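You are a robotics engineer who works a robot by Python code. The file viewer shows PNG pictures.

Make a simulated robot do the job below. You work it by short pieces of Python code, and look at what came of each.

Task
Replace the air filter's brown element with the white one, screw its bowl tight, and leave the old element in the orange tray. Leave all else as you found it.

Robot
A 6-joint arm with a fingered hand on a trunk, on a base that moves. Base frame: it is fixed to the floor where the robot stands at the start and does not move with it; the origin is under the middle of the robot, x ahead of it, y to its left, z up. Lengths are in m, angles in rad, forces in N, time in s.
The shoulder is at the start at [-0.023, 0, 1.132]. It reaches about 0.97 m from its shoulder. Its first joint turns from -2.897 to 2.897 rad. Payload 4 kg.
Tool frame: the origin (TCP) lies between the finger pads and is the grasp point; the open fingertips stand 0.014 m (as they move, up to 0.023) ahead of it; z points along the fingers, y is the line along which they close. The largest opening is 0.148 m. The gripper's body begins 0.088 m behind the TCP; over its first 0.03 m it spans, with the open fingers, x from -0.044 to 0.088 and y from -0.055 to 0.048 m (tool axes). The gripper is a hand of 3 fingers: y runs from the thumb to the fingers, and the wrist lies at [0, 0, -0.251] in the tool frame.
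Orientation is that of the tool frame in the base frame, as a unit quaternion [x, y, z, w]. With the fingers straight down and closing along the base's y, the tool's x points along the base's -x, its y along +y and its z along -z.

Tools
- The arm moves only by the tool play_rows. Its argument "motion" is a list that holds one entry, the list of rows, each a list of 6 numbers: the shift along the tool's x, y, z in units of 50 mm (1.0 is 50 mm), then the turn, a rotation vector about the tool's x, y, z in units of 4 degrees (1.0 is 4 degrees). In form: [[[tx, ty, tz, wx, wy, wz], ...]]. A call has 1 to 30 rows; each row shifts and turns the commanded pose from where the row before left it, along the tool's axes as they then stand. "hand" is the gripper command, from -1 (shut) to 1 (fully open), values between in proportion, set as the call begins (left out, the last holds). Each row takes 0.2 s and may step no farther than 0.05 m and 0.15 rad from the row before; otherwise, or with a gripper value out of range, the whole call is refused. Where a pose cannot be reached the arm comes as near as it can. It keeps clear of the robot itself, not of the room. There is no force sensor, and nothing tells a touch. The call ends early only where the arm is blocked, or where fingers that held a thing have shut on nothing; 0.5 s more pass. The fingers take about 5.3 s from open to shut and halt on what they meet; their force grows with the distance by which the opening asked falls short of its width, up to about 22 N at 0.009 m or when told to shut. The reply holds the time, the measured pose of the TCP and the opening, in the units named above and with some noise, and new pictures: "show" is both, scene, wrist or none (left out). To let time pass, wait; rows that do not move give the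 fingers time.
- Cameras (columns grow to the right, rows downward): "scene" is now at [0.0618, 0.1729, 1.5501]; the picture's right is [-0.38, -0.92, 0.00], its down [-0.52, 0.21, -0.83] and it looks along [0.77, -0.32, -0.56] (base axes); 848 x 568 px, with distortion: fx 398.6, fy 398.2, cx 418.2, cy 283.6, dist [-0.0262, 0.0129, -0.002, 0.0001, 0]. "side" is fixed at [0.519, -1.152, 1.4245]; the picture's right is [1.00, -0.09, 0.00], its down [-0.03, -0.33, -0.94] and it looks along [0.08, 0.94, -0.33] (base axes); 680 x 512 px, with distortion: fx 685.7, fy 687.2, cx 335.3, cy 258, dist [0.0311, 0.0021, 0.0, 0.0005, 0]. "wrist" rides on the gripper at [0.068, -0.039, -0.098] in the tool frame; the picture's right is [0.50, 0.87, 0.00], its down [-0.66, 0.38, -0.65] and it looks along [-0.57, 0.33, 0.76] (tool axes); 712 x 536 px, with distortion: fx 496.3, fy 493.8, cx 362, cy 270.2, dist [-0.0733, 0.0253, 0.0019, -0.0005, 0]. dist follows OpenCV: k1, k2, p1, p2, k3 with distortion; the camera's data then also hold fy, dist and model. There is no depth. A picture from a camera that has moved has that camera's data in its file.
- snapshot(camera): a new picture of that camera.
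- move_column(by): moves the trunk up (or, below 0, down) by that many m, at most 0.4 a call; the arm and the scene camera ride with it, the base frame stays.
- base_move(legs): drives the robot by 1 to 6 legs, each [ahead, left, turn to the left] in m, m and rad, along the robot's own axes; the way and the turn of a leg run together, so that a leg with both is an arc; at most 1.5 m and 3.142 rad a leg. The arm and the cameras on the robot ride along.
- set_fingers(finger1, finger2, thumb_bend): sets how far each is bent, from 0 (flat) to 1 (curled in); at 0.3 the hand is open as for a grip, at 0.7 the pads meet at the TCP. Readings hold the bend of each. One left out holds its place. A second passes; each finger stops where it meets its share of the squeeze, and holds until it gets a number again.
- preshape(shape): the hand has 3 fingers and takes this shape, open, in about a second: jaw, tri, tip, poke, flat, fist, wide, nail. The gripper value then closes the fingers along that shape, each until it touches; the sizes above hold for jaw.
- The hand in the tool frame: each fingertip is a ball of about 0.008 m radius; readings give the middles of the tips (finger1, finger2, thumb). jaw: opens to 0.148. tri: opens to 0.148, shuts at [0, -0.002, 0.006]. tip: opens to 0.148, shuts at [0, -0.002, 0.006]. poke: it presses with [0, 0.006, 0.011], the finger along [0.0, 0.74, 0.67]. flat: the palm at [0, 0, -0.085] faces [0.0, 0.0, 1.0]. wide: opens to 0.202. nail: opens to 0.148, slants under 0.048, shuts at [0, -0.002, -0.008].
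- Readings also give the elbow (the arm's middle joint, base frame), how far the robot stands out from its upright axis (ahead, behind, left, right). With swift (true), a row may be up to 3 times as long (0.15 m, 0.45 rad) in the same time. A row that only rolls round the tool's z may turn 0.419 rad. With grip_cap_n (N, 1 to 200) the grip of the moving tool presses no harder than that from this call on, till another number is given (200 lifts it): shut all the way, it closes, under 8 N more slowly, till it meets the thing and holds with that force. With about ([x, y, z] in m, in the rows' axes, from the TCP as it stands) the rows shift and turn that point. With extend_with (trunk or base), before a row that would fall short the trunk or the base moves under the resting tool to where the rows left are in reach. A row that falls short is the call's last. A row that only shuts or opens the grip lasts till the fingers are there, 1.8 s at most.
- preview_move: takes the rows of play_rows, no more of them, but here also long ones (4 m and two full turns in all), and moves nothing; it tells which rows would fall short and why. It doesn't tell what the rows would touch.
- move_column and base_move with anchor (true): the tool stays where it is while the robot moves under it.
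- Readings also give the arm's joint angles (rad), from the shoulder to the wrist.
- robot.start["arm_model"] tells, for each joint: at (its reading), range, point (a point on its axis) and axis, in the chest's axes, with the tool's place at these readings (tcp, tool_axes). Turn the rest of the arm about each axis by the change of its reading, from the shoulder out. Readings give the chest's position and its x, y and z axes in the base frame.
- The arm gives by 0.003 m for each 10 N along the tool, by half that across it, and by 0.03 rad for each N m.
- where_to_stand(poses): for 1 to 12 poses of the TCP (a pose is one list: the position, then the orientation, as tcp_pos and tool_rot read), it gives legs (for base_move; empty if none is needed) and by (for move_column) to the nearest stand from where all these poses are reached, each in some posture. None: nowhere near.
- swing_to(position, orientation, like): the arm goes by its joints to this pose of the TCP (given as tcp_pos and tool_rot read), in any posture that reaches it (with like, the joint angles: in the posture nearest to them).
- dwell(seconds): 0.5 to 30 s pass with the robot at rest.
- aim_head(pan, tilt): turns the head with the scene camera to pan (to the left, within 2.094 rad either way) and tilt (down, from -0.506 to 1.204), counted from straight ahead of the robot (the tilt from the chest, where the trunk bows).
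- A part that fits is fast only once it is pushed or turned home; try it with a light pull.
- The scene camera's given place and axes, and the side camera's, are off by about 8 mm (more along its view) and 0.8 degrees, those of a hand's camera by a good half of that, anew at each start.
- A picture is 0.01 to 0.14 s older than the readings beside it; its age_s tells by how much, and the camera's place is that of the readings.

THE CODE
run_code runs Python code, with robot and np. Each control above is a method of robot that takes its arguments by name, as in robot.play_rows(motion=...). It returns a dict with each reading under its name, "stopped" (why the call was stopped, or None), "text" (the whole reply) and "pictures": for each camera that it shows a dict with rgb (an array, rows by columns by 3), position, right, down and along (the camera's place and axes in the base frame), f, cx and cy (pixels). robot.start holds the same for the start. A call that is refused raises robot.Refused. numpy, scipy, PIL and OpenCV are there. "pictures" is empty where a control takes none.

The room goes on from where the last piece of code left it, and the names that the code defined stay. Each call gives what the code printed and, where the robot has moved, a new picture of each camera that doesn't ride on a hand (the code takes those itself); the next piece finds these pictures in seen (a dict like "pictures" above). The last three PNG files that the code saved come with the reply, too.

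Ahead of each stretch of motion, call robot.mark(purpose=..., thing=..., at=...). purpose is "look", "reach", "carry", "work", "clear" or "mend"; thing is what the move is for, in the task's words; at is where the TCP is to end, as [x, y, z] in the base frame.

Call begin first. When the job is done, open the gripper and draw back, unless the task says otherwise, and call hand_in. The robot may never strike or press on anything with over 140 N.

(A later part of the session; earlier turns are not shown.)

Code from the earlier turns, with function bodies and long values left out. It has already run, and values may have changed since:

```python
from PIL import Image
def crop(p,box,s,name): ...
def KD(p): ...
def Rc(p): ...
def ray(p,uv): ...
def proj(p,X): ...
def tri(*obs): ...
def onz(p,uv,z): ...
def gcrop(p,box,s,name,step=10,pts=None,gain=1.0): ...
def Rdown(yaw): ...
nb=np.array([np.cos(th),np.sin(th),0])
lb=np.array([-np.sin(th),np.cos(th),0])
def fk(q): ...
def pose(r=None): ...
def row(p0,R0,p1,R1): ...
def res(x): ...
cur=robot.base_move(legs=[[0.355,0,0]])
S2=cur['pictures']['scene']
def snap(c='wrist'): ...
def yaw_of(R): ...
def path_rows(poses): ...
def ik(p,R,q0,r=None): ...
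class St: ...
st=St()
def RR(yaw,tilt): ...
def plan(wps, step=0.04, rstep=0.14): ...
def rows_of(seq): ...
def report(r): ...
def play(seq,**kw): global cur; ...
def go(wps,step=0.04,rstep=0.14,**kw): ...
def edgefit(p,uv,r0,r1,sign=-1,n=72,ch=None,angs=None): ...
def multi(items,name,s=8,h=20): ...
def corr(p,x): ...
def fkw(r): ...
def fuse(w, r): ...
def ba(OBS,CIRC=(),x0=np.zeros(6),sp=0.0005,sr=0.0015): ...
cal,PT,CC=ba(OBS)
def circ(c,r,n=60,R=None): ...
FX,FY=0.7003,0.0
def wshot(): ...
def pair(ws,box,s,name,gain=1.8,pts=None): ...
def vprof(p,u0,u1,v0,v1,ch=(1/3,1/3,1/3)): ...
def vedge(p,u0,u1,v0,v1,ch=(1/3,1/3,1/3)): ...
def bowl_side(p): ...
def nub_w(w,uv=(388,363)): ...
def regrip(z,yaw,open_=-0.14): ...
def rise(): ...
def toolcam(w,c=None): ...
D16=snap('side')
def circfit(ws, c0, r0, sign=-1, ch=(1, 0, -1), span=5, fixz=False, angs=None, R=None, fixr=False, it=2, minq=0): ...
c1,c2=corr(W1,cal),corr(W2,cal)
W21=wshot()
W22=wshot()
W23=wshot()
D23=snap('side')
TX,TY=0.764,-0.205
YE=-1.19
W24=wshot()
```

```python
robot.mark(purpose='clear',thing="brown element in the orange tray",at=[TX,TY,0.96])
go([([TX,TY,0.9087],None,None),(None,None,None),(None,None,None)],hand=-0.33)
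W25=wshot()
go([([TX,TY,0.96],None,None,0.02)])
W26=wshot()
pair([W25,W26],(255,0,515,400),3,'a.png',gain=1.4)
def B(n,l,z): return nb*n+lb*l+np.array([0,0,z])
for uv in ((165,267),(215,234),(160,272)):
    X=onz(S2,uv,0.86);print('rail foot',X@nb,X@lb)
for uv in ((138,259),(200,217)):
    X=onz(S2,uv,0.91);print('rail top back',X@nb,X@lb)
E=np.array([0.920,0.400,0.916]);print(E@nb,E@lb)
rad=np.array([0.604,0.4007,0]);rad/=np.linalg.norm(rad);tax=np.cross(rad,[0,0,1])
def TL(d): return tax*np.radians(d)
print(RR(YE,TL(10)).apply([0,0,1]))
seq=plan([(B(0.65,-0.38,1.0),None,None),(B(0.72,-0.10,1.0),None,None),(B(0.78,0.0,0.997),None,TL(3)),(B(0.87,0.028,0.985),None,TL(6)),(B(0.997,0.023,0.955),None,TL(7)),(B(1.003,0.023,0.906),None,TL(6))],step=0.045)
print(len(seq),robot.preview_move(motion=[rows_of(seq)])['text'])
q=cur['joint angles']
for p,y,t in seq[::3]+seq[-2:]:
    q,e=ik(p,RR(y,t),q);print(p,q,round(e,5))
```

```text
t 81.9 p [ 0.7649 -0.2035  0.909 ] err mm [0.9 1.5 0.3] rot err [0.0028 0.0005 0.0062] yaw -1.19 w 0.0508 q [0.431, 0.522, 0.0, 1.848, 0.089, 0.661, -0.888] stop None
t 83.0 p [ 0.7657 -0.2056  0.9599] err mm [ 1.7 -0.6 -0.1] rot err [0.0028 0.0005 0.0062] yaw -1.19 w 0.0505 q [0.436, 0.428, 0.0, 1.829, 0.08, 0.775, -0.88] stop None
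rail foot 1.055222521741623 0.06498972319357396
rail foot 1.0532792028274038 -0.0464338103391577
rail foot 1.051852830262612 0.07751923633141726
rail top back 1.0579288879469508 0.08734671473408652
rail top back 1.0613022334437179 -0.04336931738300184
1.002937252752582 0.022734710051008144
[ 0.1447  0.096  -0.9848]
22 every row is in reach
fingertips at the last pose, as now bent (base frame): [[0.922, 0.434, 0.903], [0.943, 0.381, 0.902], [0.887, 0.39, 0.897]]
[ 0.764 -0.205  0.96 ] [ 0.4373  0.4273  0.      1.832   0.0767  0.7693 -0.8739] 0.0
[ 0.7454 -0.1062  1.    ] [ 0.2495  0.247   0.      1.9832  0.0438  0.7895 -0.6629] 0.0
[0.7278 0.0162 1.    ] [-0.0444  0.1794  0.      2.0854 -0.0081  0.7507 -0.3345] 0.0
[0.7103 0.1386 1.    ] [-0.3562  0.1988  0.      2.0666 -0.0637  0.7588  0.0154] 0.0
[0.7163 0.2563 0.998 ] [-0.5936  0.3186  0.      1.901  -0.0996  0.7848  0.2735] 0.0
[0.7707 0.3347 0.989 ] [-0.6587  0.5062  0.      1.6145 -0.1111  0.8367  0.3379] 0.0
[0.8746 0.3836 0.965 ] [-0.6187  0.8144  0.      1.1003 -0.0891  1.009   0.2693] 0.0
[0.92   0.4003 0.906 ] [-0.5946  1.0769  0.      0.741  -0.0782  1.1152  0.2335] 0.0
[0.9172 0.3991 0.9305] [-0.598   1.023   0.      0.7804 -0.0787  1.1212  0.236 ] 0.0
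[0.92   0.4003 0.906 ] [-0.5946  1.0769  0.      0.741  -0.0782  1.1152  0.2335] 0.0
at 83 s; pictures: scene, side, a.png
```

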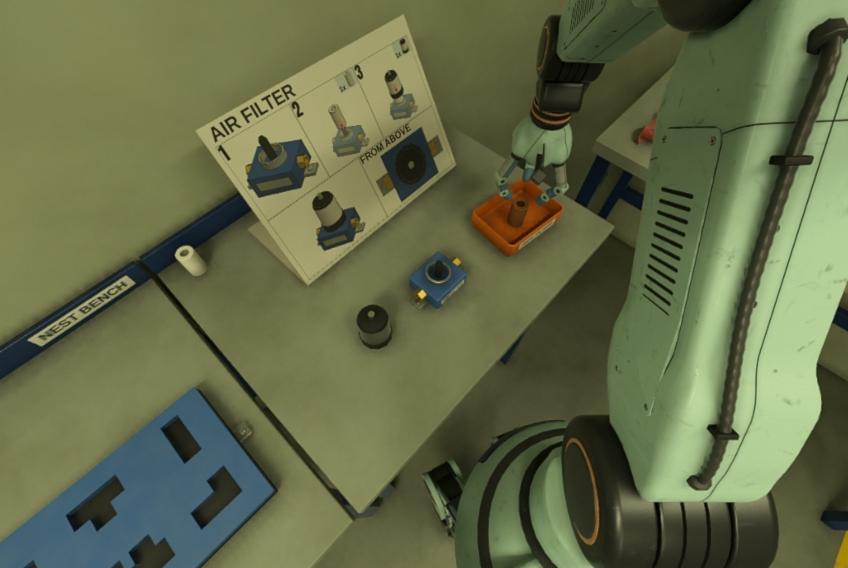

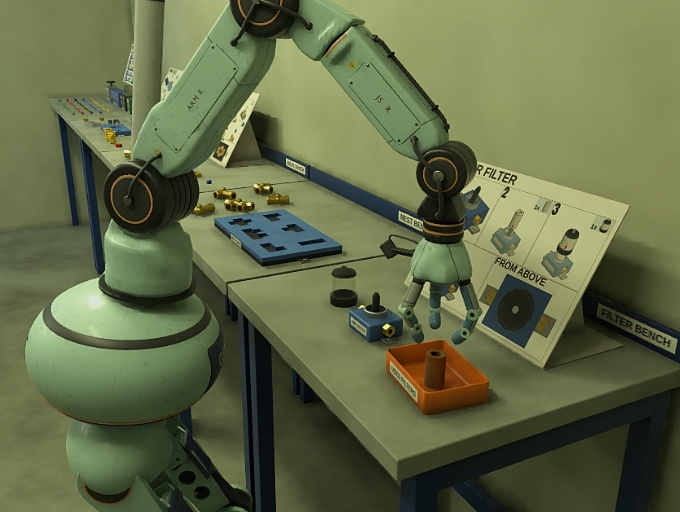

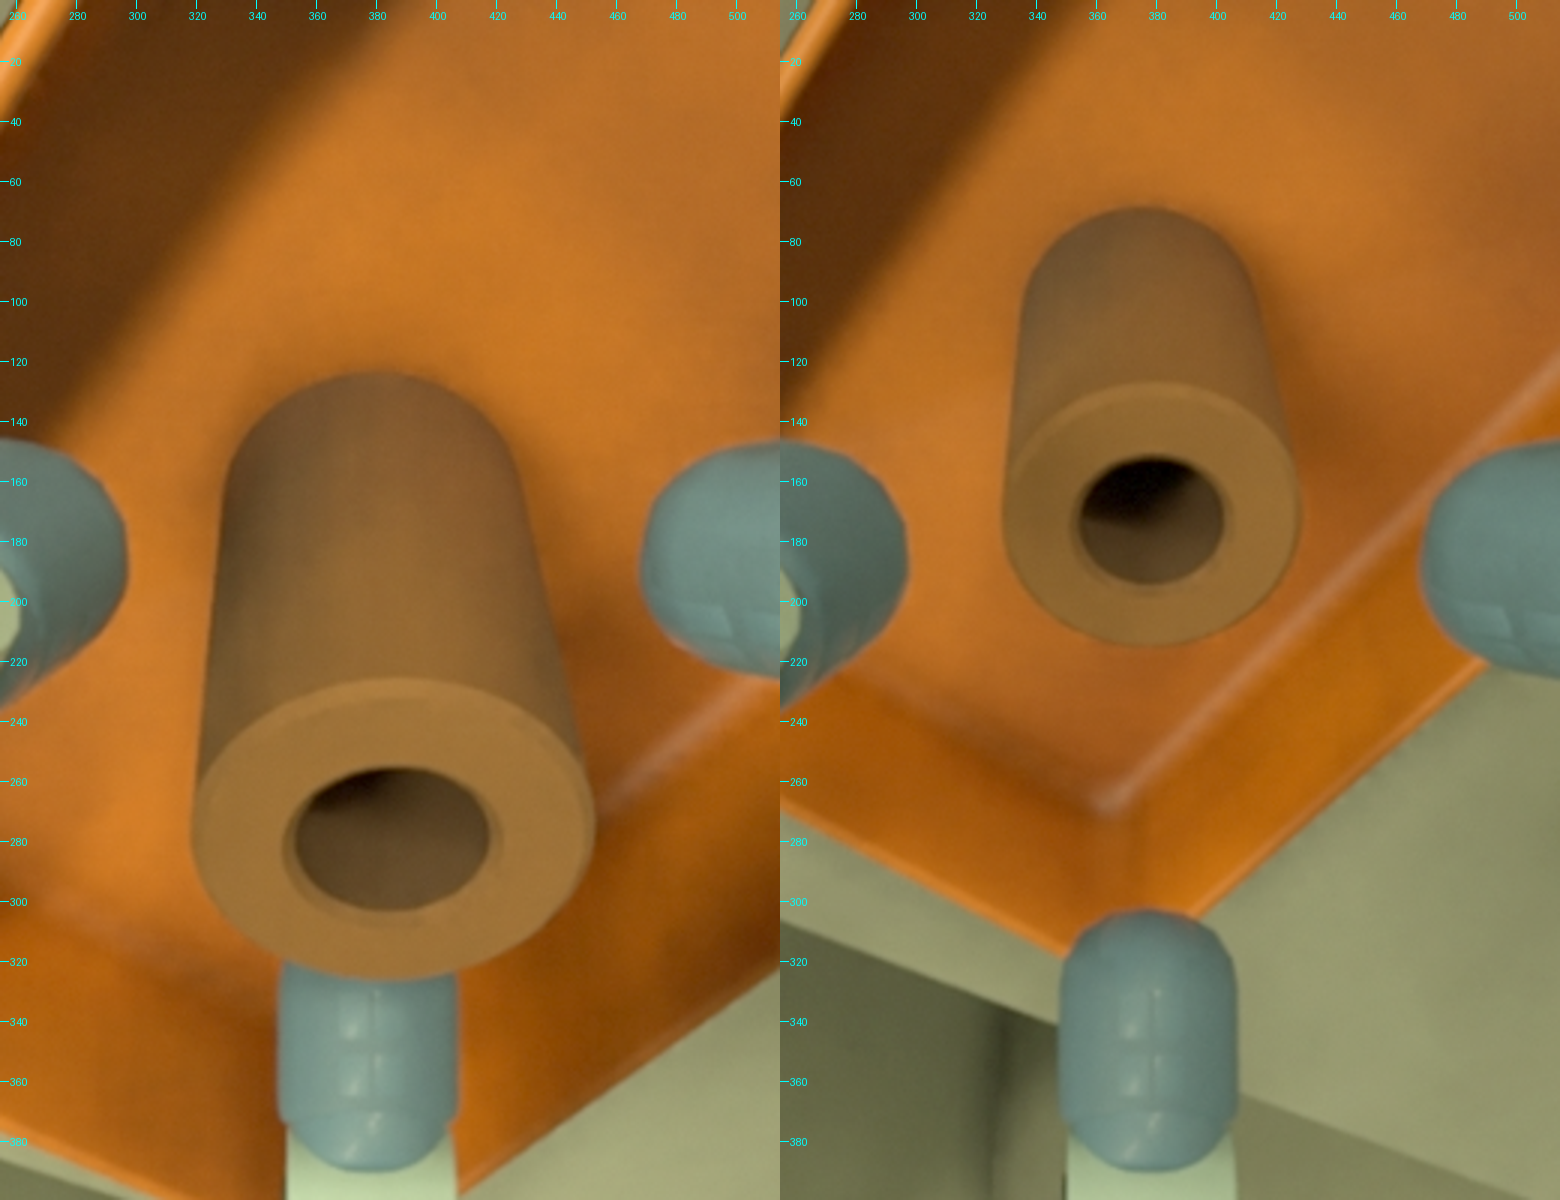

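```python
robot.mark(purpose='reach',thing="white element",at=[0.92,0.40,0.906])
go([(B(0.65,-0.38,1.0),None,None),(B(0.72,-0.10,1.0),None,None),(B(0.78,0.0,0.997),None,TL(2)),(B(0.89,0.028,0.982),None,TL(5))],step=0.045)
W27=wshot();Image.fromarray(W27['rgb']).save('a.png');print(cur['text'])
```

```text
t 86.7 p [0.8102 0.3639 0.9802] err mm [-3.2  1.7 -1.8] rot err [0.0015 0.0001 0.0052] yaw -1.19 w 0.0505 q [-0.658, 0.637, 0.0, 1.4, -0.103, 0.92, 0.319] stop None
time_s: 86.7
tcp_pos: [0.8102, 0.3639, 0.9802]
tool_rot: [0.558, 0.829, 0.041, 0.016]
grip_width: 0.0505
shape: jaw
bend: [0.57, 0.57, 0.56]
fingertips: [[0.0274, 0.0156, 0.0059], [-0.0288, 0.0162, 0.0054], [0.0008, -0.0332, 0.0059]]
joint angles: [-0.658, 0.637, 0.0, 1.4, -0.103, 0.92, 0.319]
elbow: [0.5496, 0.1543, 1.3836]
joints allow a turn about the tool's z of: [2.618, -3.316]
trunk travel left (down, up): [-0.281, 0.036]
robot x, y, heading: [0.3374, -0.0027, -0.0]
stands out: [0.529, 0.274, 0.435, 0.26]
chest position: [0.2857, 0.0002, 1.1355]
chest axes: [[0.9921, -0.0037, -0.1254], [0.0038, 1.0, 0.0002], [0.1254, -0.0007, 0.9921]]
head pan, tilt: [-0.422, 1.051]
at 87 s; pictures: scene, side, a.png
```

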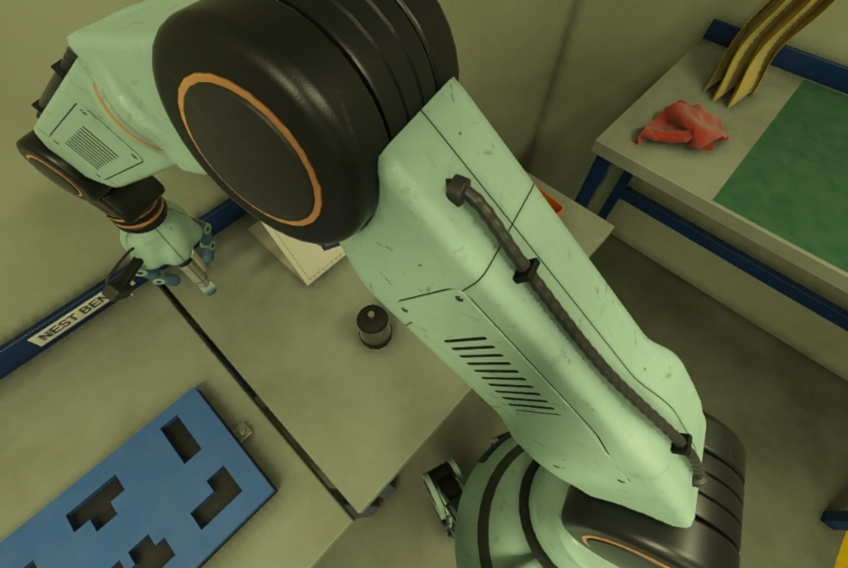

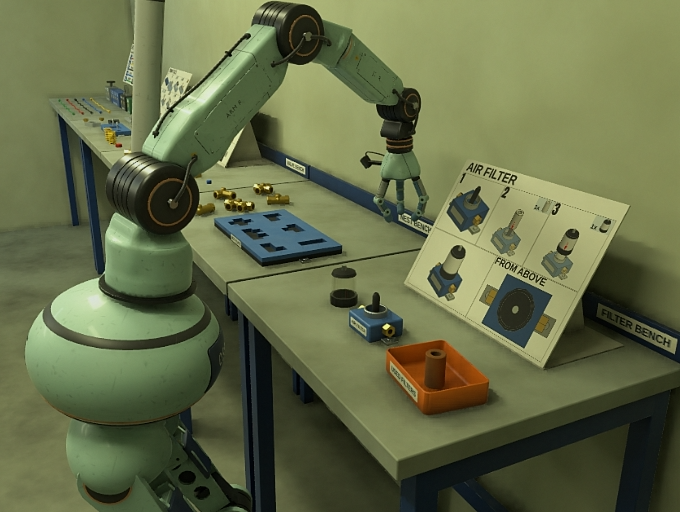

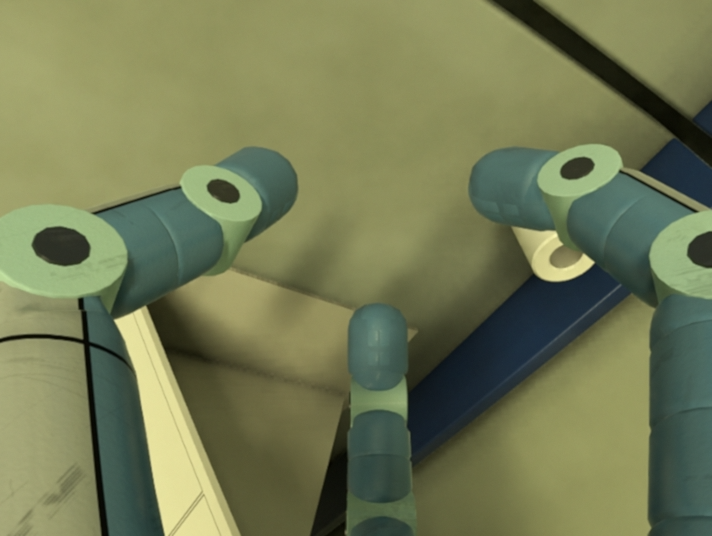

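```python
c27=corr(W27,cal)
X,e=tri((c27,(565,257)),(c1,(637,471.5)));print(X,e,onz(c27,(565,257),0.916))
for uv in ((412,388),(530,277),(650,165)):
    Y=onz(c27,uv,0.86);print('rail foot',Y@nb,Y@lb)
for uv in ((415,462),(630,296)):
    Y=onz(c27,uv,0.91);print('rail top back',Y@nb,Y@lb)
Y=onz(c27,(417,330),0.862);print('card foot',Y@nb,Y@lb)
E=onz(c27,(565,257),0.916)
assert np.linalg.norm(E[:2]-[0.92,0.40])<0.012
go([([E[0]-0.02,E[1]-0.008,0.962],None,TL(4.5)),([E[0]-0.002,E[1]-0.001,0.945],None,TL(4))],step=0.03)
W28=wshot();Image.fromarray(W28['rgb']).save('a.png')
```

```text
[0.9186 0.3985 0.9143] [array([0.1, 0.2]), array([ 0. , -0.1])] [0.9164 0.3985 0.916 ]
rail foot 1.0468430111678912 -0.1559336307468109
rail foot 1.0486411215562237 -0.025300889130196014
rail foot 1.0515414821675908 0.06747244780681642
rail top back 1.0532200662879596 -0.17564185199356785
rail top back 1.059006978692725 0.016279440236121618
card foot 1.0095392239976904 -0.09562658413958101
t 88.1 p [0.9109 0.3993 0.9452] err mm [-3.5  1.8  0.2] rot err [0.0041 0.0001 0.0052] yaw -1.19 w 0.0505 q [-0.606, 1.04, 0.0, 0.702, -0.072, 1.223, 0.232] stop None
at 88 s; pictures: scene, side, a.png
```

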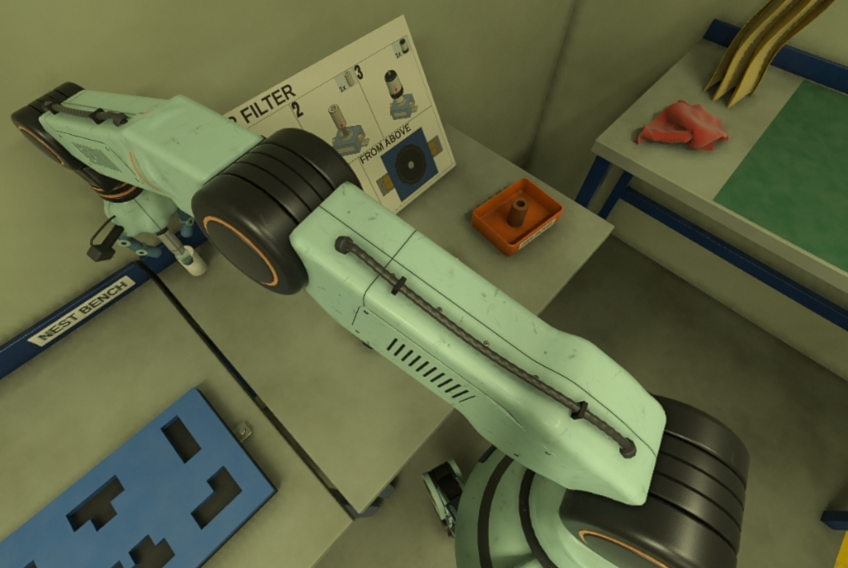

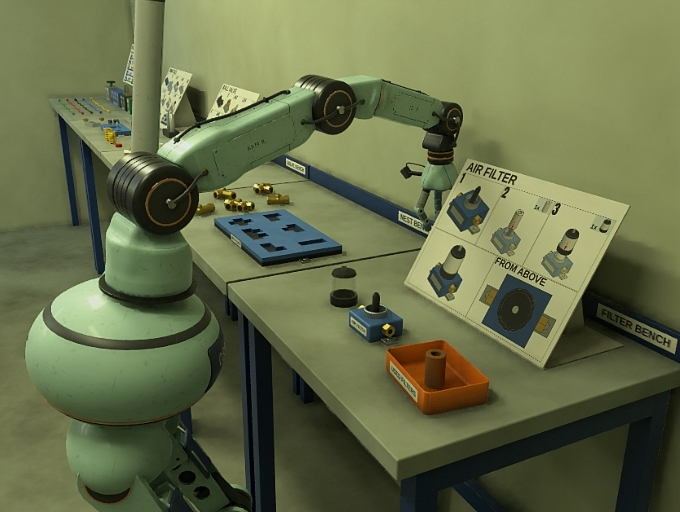

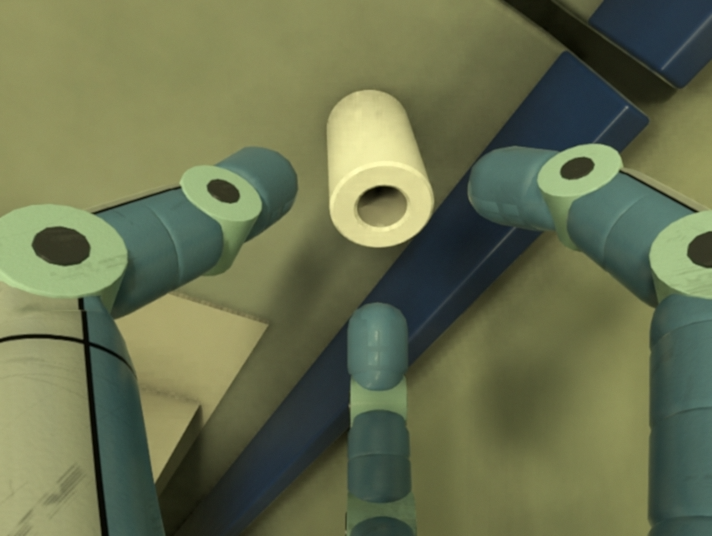

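```python
c28=corr(W28,cal);c26=corr(W26,cal);c25=corr(W25,cal)
print(tri((c27,(565,257)),(c28,(381.5,207))))
def far(w,half=100):
    a0=np.arctan2(w['along'][1],w['along'][0]); return a0+np.radians(np.arange(-half,half+1,4))
for z in (0.914,0.916,0.918):
    print(circfit([c28],onz(c28,(381.5,207),z),0.015,ch=(1,1,1),fixz=True,angs=[far(c28,90)]), 'brown',circfit([c26],onz(c26,(378,174),z+0.002),0.015,sign=0,ch=(1,-1,0),fixz=True,angs=[far(c26,90)])[0],circfit([c25],onz(c25,(385,280),z+0.002),0.015,sign=0,ch=(1,-1,0),fixz=True,angs=[far(c25,90)])[0])
xo=circfit([c28],onz(c28,(381.5,207),0.915),0.015,ch=(1,1,1),fixz=True,angs=[far(c28,90)])[0]
gcrop(W28,(300,70,470,260),5,'a.png',pts=list(proj(c28,circ(xo[:3],xo[3])))+list(proj(c28,circ(xo[:3]-[0,0,0.055],xo[3]))))
print(W28['tp'],st.p,xo)
for d in (1,2,3,4):
    print(d,ik(np.r_[xo[:2],0.906]+(st.p-W28['tp']),RR(YE,TL(d)),cur['joint angles']))
```

```text
(array([0.9179, 0.3987, 0.9145]), [array([ 0.2, -0.5]), array([-0.2,  0.7])])
(array([0.9179, 0.3988, 0.914 , 0.0161]), np.float64(0.038671766082468834), 46) brown [ 0.7668 -0.2055  0.916   0.0163] [ 0.7673 -0.2055  0.916   0.0165]
(array([0.9167, 0.3995, 0.916 , 0.0159]), np.float64(0.03746605144624125), 46) brown [ 0.7659 -0.2048  0.918   0.0161] [ 0.7658 -0.2045  0.918   0.0162]
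(array([0.9154, 0.4001, 0.918 , 0.0156]), np.float64(0.03762679014029501), 46) brown [ 0.7649 -0.2042  0.92    0.0159] [ 0.7643 -0.2035  0.92    0.0158]
[0.9104 0.4007 0.9452] [0.9144 0.3975 0.945 ] [0.9173 0.3991 0.915  0.016 ]
1 (array([-0.5888,  1.2268,  0.    ,  0.427 , -0.0713,  1.3661,  0.2139]), np.float64(1.2163267290850364e-08))
2 (array([-0.5887,  1.1824,  0.    ,  0.5194, -0.0723,  1.3008,  0.2175]), np.float64(1.975161885728692e-11))
3 (array([-0.5887,  1.1486,  0.    ,  0.59  , -0.0733,  1.2466,  0.2203]), np.float64(7.376501856233981e-14))
4 (array([-0.5886,  1.1202,  0.    ,  0.6495, -0.0745,  1.1981,  0.2228]), np.float64(7.005879393645277e-09))
at 88 s; pictures: a.png
```

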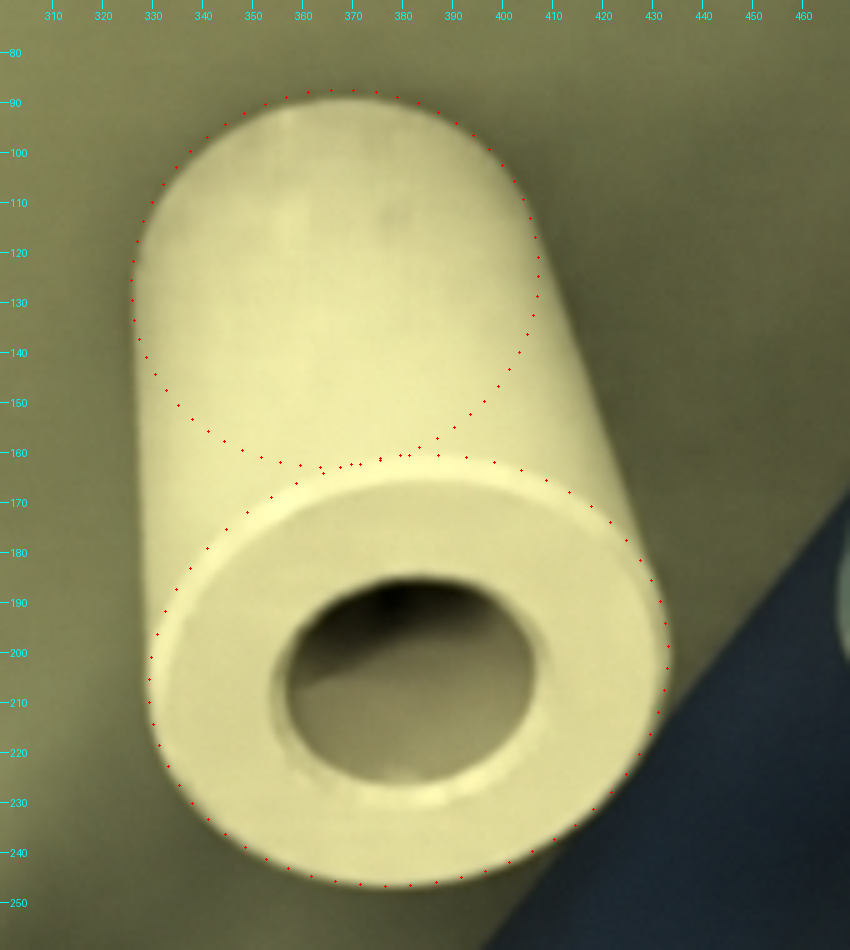

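```python
G=np.array([0.9208,0.3964,0.906])
go([(G+[-0.001,-0.0005,0.025],None,TL(3.3)),(G,None,TL(2.5))],step=0.013,hand=-0.4)
W29=wshot();c29=corr(W29,cal)
x29=circfit([c29],xo[:3],0.016,ch=(1,1,1),fixz=True,angs=[far(c29,90)],span=10,it=3)[0]
d=x29[:2]-W29['tp'][:2];print(x29,W29['tp'],d)
if np.linalg.norm(d)<0.002:
    go([(None,None,None)],hand=-1); print(cur['fingertips'])
W30=wshot()
pair([W29,W30],(255,0,515,400),3,'a.png',gain=1.0)
```

```text
t 89.5 p [0.9162 0.3983 0.9054] err mm [-4.6  1.9 -0.6] rot err [-0.004  -0.0016  0.0061] yaw -1.19 w 0.0434 q [-0.597, 1.143, 0.0, 0.602, -0.077, 1.248, 0.225] stop None
[0.9178 0.3995 0.915  0.0158] [0.9167 0.3986 0.9055] [0.001  0.0009]
t 91.0 p [0.9163 0.3983 0.9052] err mm [-4.5  1.9 -0.8] rot err [-0.004  -0.0016  0.0061] yaw -1.19 w 0.0268 q [-0.597, 1.145, 0.0, 0.6, -0.077, 1.25, 0.223] stop None
[[0.0181, 0.0116, 0.0053], [-0.0197, 0.0106, 0.0056], [-0.0001, -0.0188, 0.0051]]
at 91 s; pictures: scene, side, a.png
```

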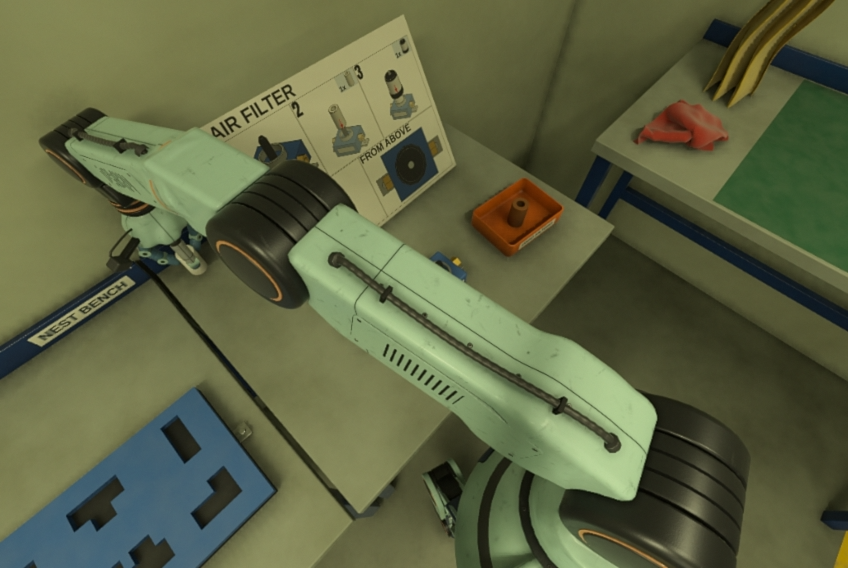

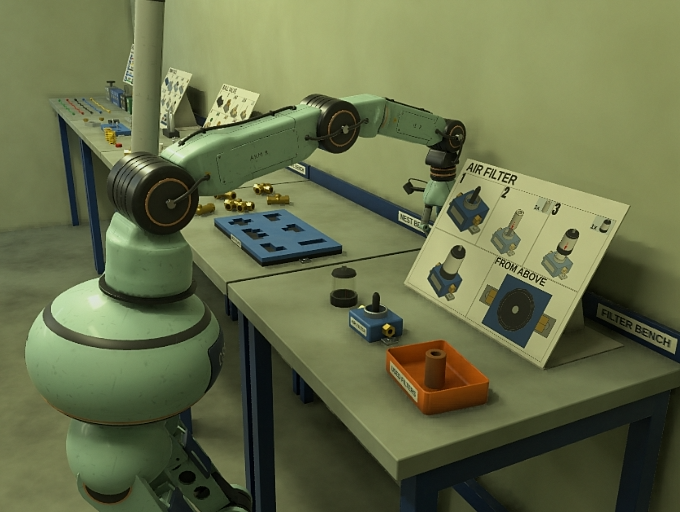

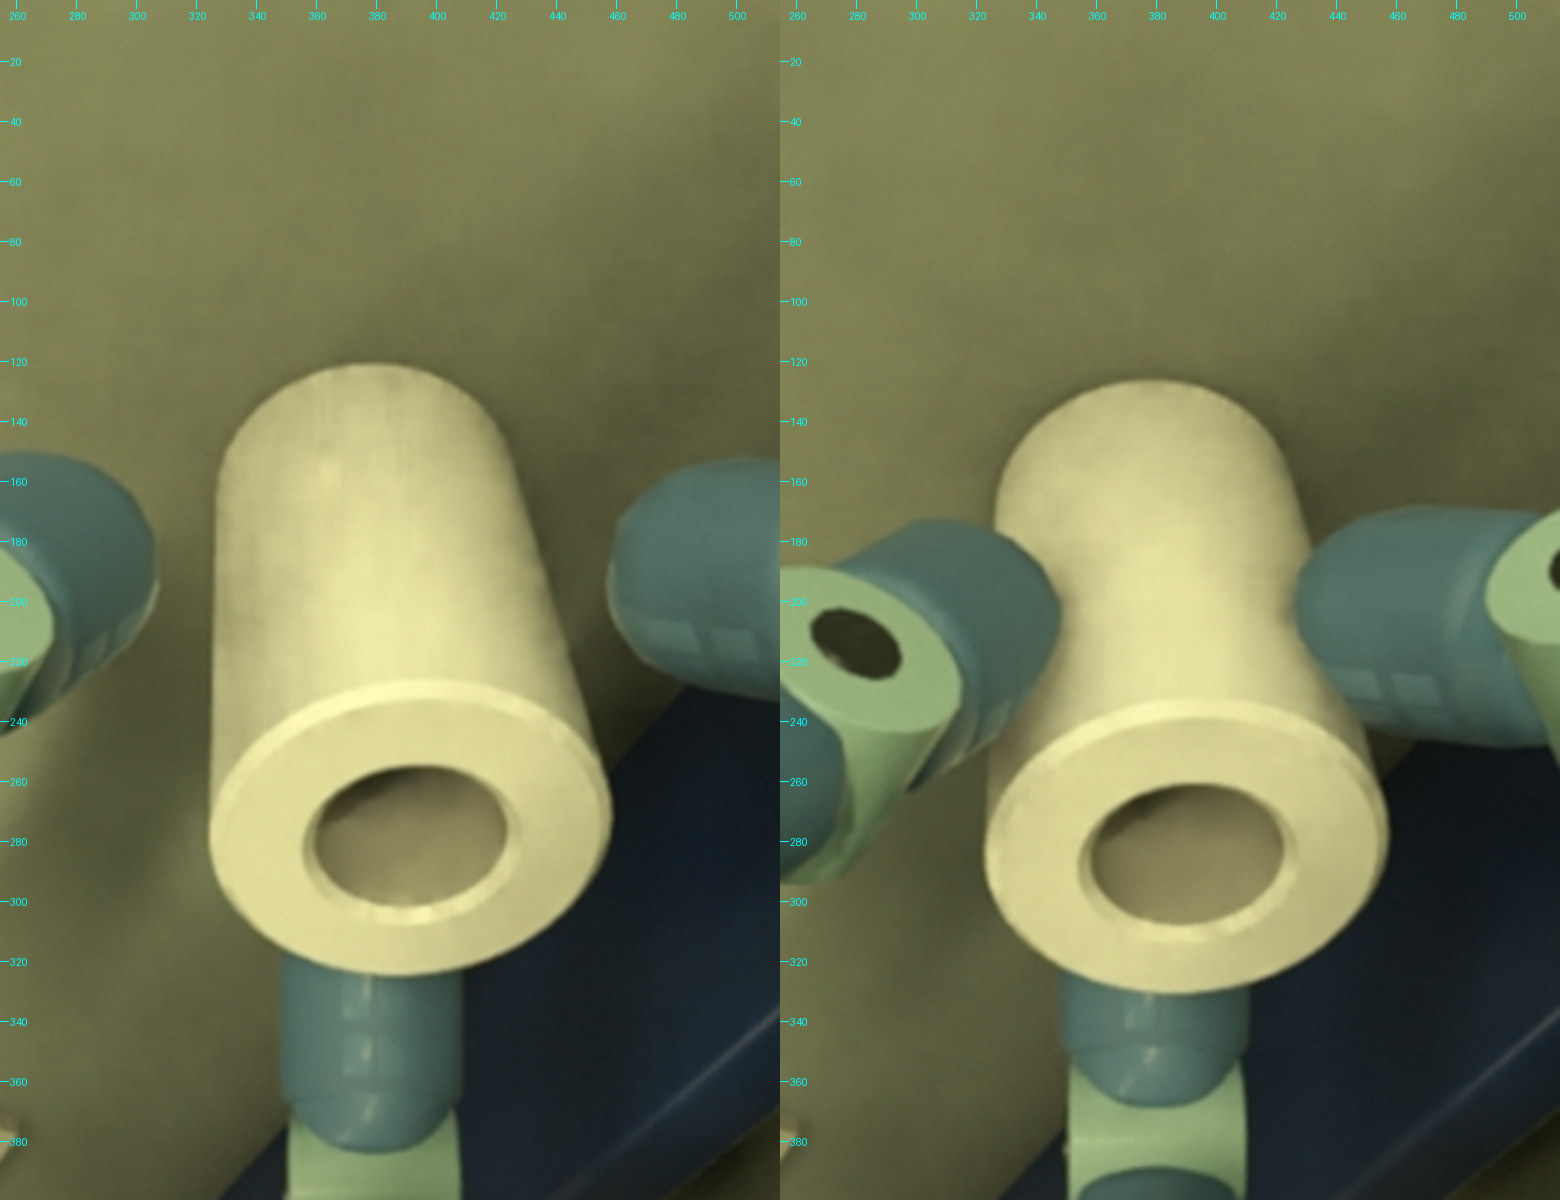

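```python
robot.mark(purpose='carry',thing="white element, onto the air filter's post",at=[FX,FY,0.94])
go([(G+[-0.002,-0.001,0.015],None,None,0.008),(B(0.97,0.025,0.955),None,None,0.025),(B(0.88,0.028,0.99),None,None),(B(0.79,0.0,1.008),None,None),(B(0.72,-0.10,1.014),None,None),([FX+0.002,FY+0.03,1.01],None,None),([FX,FY,0.994],None,None,0.018)],step=0.04)
W31=wshot();D31=snap('side')
pair([W23,W31],(255,0,515,400),3,'a.png',gain=1.2)
pair([D23,D31],(340,230,410,350),8,'b.png',gain=1.2)
```

```text
t 95.4 p [ 0.698  -0.0005  0.9941] err mm [-2.3 -0.5  0.1] rot err [0.0066 0.0033 0.008 ] yaw -1.19 w 0.0267 q [0.014, 0.11, 0.0, 2.213, 0.052, 0.658, -0.447] stop None
at 95 s; pictures: scene, side, a.png, b.png
```

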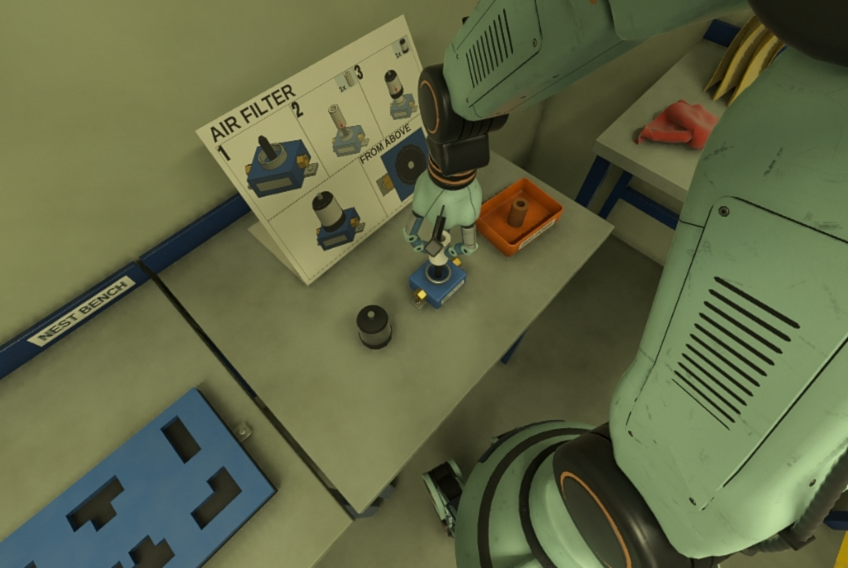

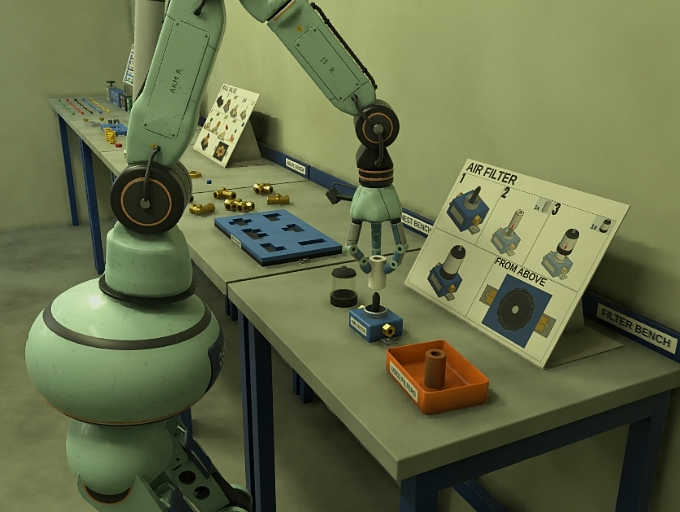

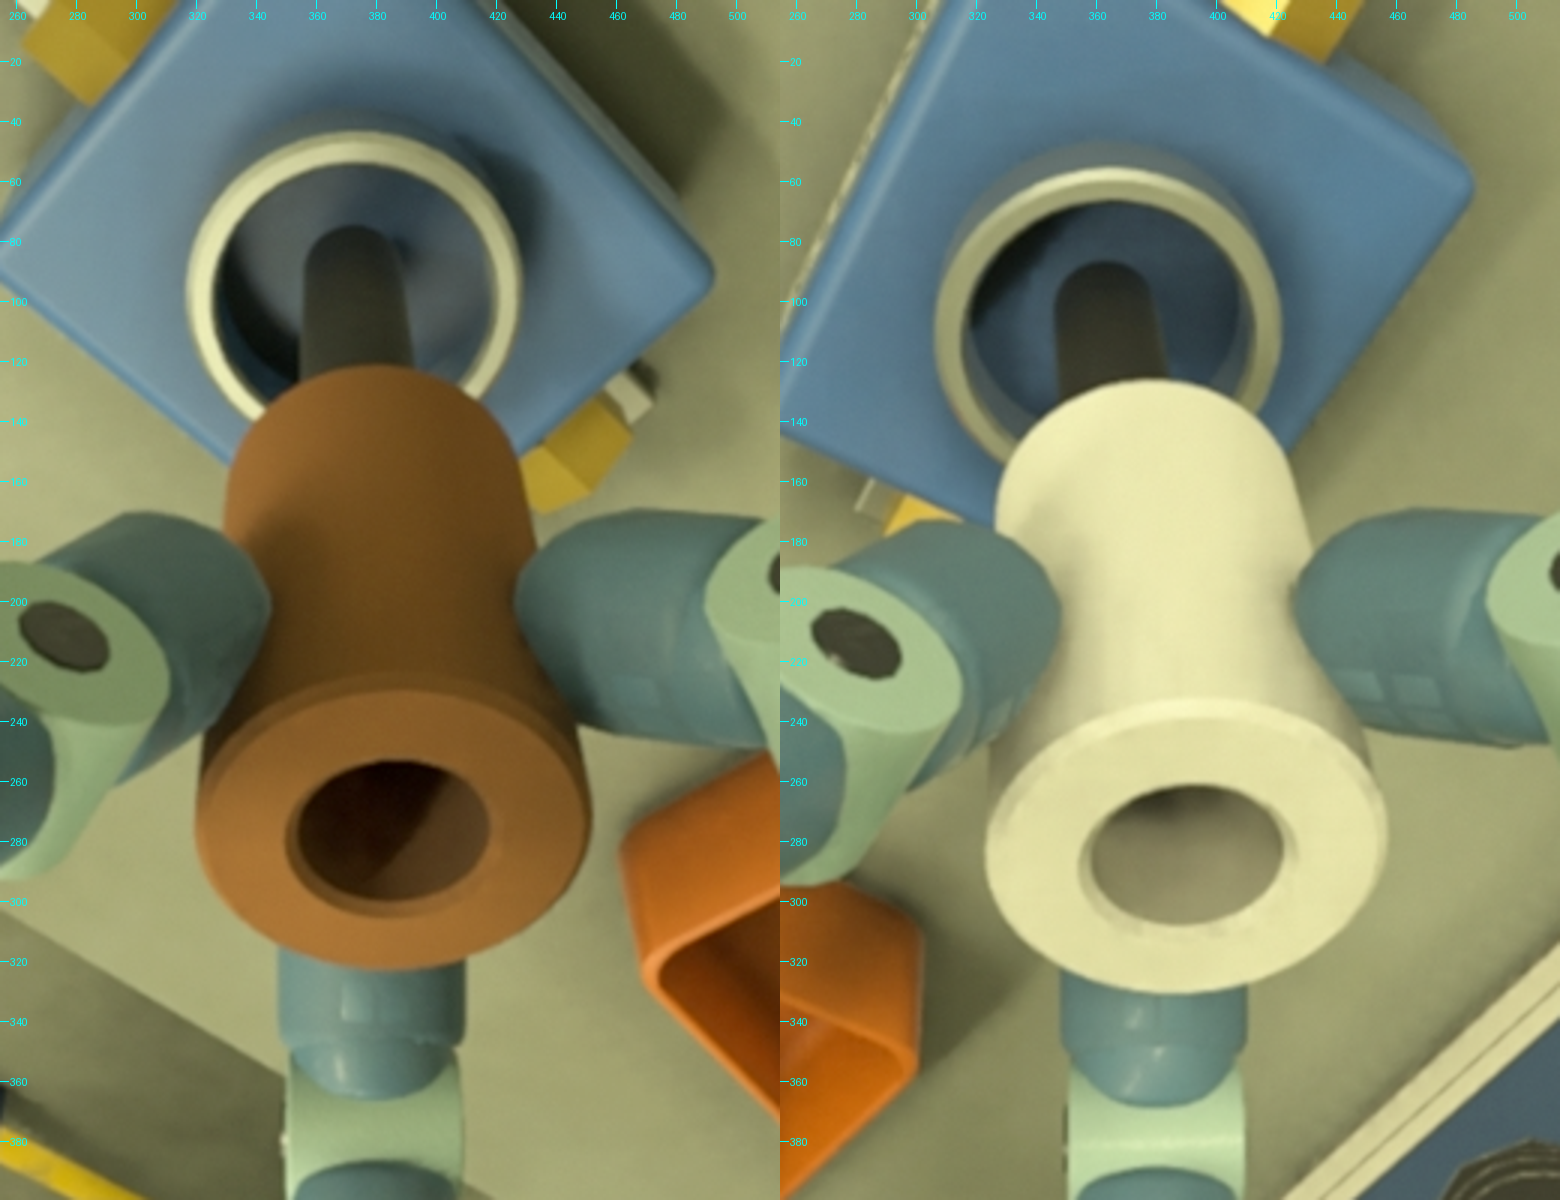

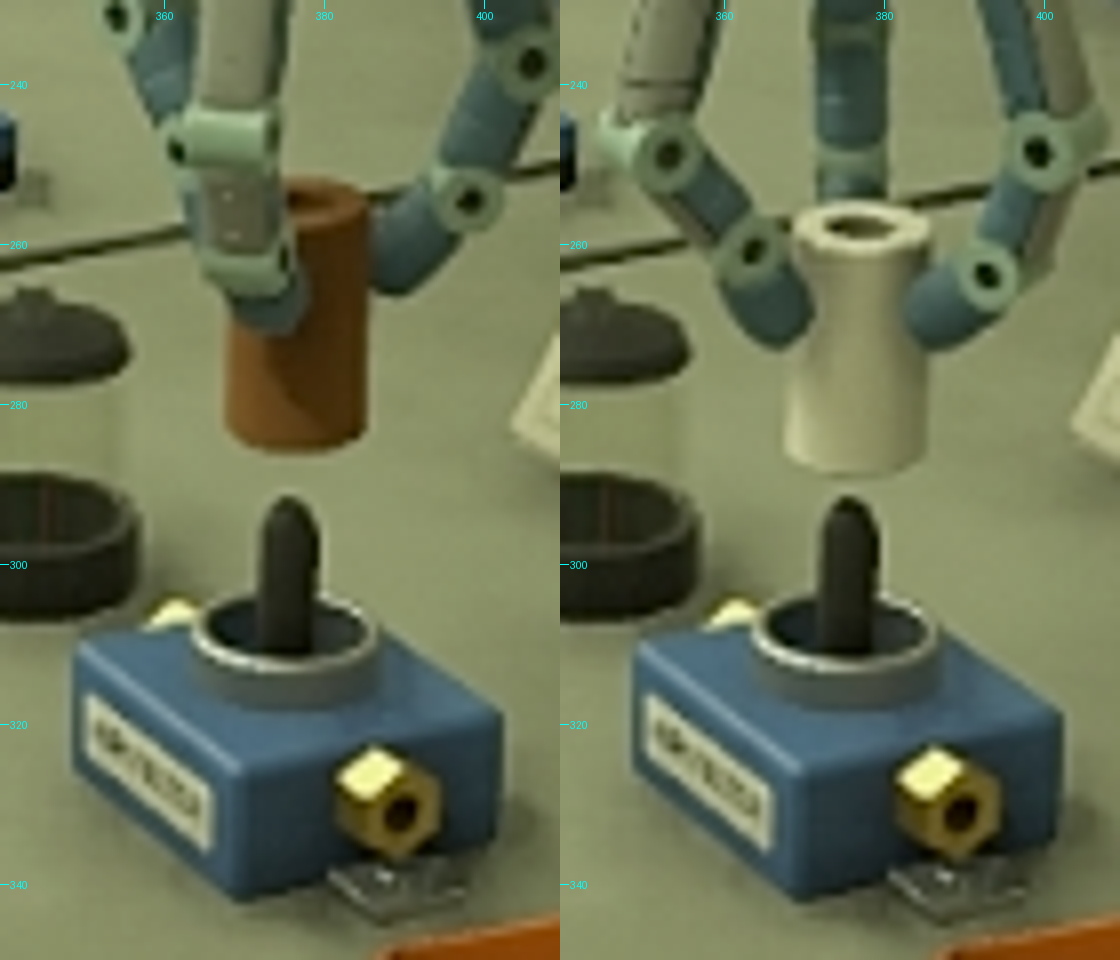

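```python
def near(w,half=100):
    a0=np.arctan2(w['along'][1],w['along'][0])+np.pi; return a0+np.radians(np.arange(-half,half+1,4))
def ringfit(W,half=100):
    c=corr(W,cal); return circfit([c],[FX,FY,0.904],0.0228,ch=(1,0.5,-1),fixz=True,angs=[near(c,half)],span=7,it=3)
def elemfit(W,zb,ch,sign=-1):
    c=corr(W,cal); p=W['tp']
    b=circfit([c],p-[0,0,zb],0.0155,ch=ch,sign=sign,fixz=True,angs=[near(c,76)],span=7,it=3)[0]
    t=circfit([c],p-[0,0,zb-0.055],0.016,ch=ch,sign=sign,fixz=True,angs=[far(c,90)],span=8,it=3)[0]
    return b,t
for n,W,zb,ch in (('22',W22,0.047,(1,-1,0)),('23',W23,0.047,(1,-1,0)),('31',W31,0.0455,(1,1,0))):
    rg=ringfit(W,80 if n=='22' else 110);b,t=elemfit(W,zb,ch);print(n,rg[0],rg[1],'bot',b,'top',t,'off',(b-rg[0])[:2]*1000,'lean',(t-b)[:2]/0.055)
c=corr(W31,cal)
gcrop(W31,(290,40,480,340),4,'a.png',pts=list(proj(c,circ(rg[0][:3],rg[0][3])))+list(proj(c,circ(b[:3],b[3])))+list(proj(c,circ(t[:3],t[3]))))
```

```text
22 [ 0.6999 -0.0017  0.904   0.0231] 0.005711211722943255 bot [ 0.6997 -0.0016  0.9065  0.0165] top [ 0.6997 -0.0009  0.9615  0.0159] off [-0.2304  0.0926] lean [0.0007 0.0141]
23 [0.6989 0.0003 0.904  0.0225] 0.08213826640856604 bot [ 0.699  -0.0022  0.956   0.0161] top [ 0.6989 -0.0018  1.011   0.0159] off [ 0.1063 -2.5072] lean [-0.0011  0.007 ]
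31 [ 0.7003 -0.0007  0.904   0.0228] 0.03743957777523413 bot [0.7019 0.0001 0.9488 0.0163] top [ 0.701  -0.      1.0038  0.016 ] off [1.5606 0.8919] lean [-0.0147 -0.0028]
at 95 s; pictures: a.png
```

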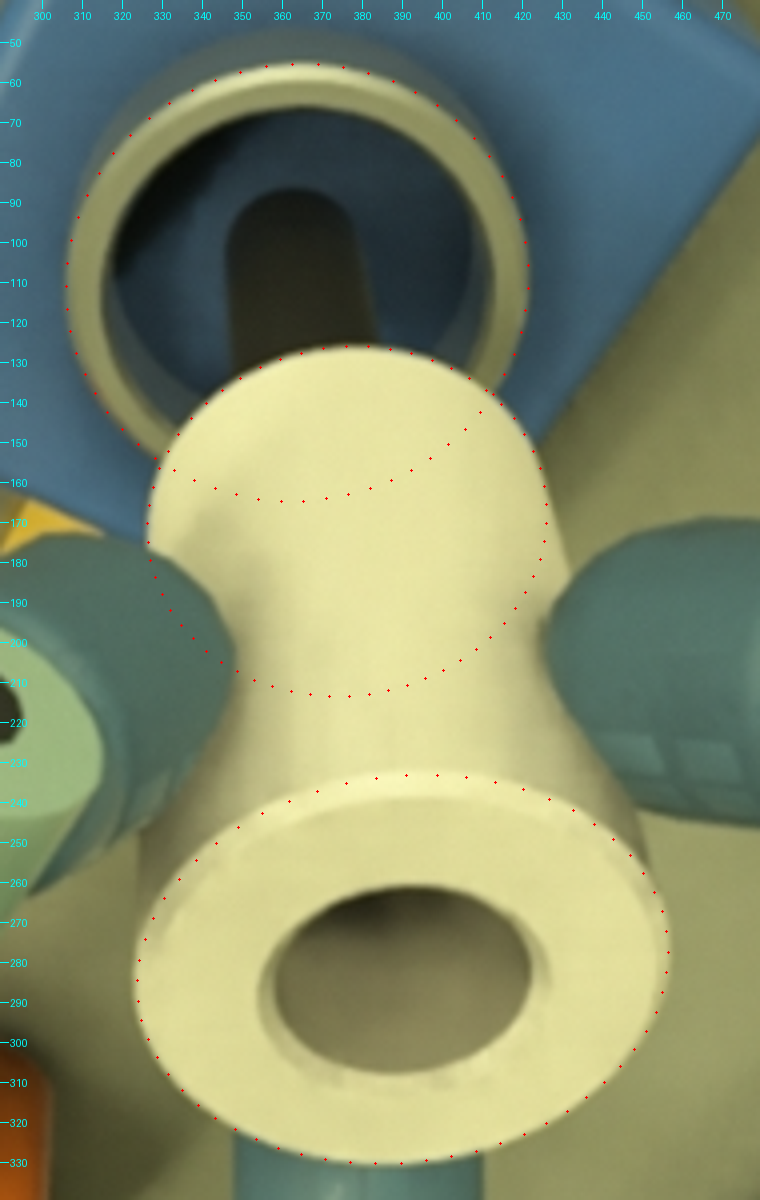

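```python
IX,IY=FX-0.0012,FY-0.0008
go([([IX,IY,0.986],None,TL(2.2),0.004),([IX,IY,0.97],None,None,0.004)])
W32=wshot()
if W32['tp'][2]<0.972:
    go([([IX,IY,0.946],None,None,0.006),([IX,IY,0.9385],None,None,0.0025)])
W33=wshot();D33=snap('side');print(W33['tp'])
pair([W32,W33],(255,0,515,400),3,'a.png',gain=1.0)
pair([D16,D33],(340,260,410,350),8,'b.png',gain=1.2)
```

```text
t 97.1 p [ 0.6986 -0.001   0.9697] err mm [-0.5 -0.2 -0.3] rot err [ 0.0056 -0.0032  0.0063] yaw -1.19 w 0.0268 q [0.017, 0.162, 0.0, 2.236, 0.056, 0.583, -0.452] stop None
t 98.7 p [ 0.6981 -0.0005  0.9399] err mm [-1.   0.3  1.4] rot err [ 0.0073 -0.0043  0.0035] yaw -1.19 w 0.0266 q [0.014, 0.232, 0.0, 2.255, 0.063, 0.494, -0.459] stop None
[ 0.6986 -0.0002  0.9398]
at 99 s; pictures: scene, side, a.png, b.png
```

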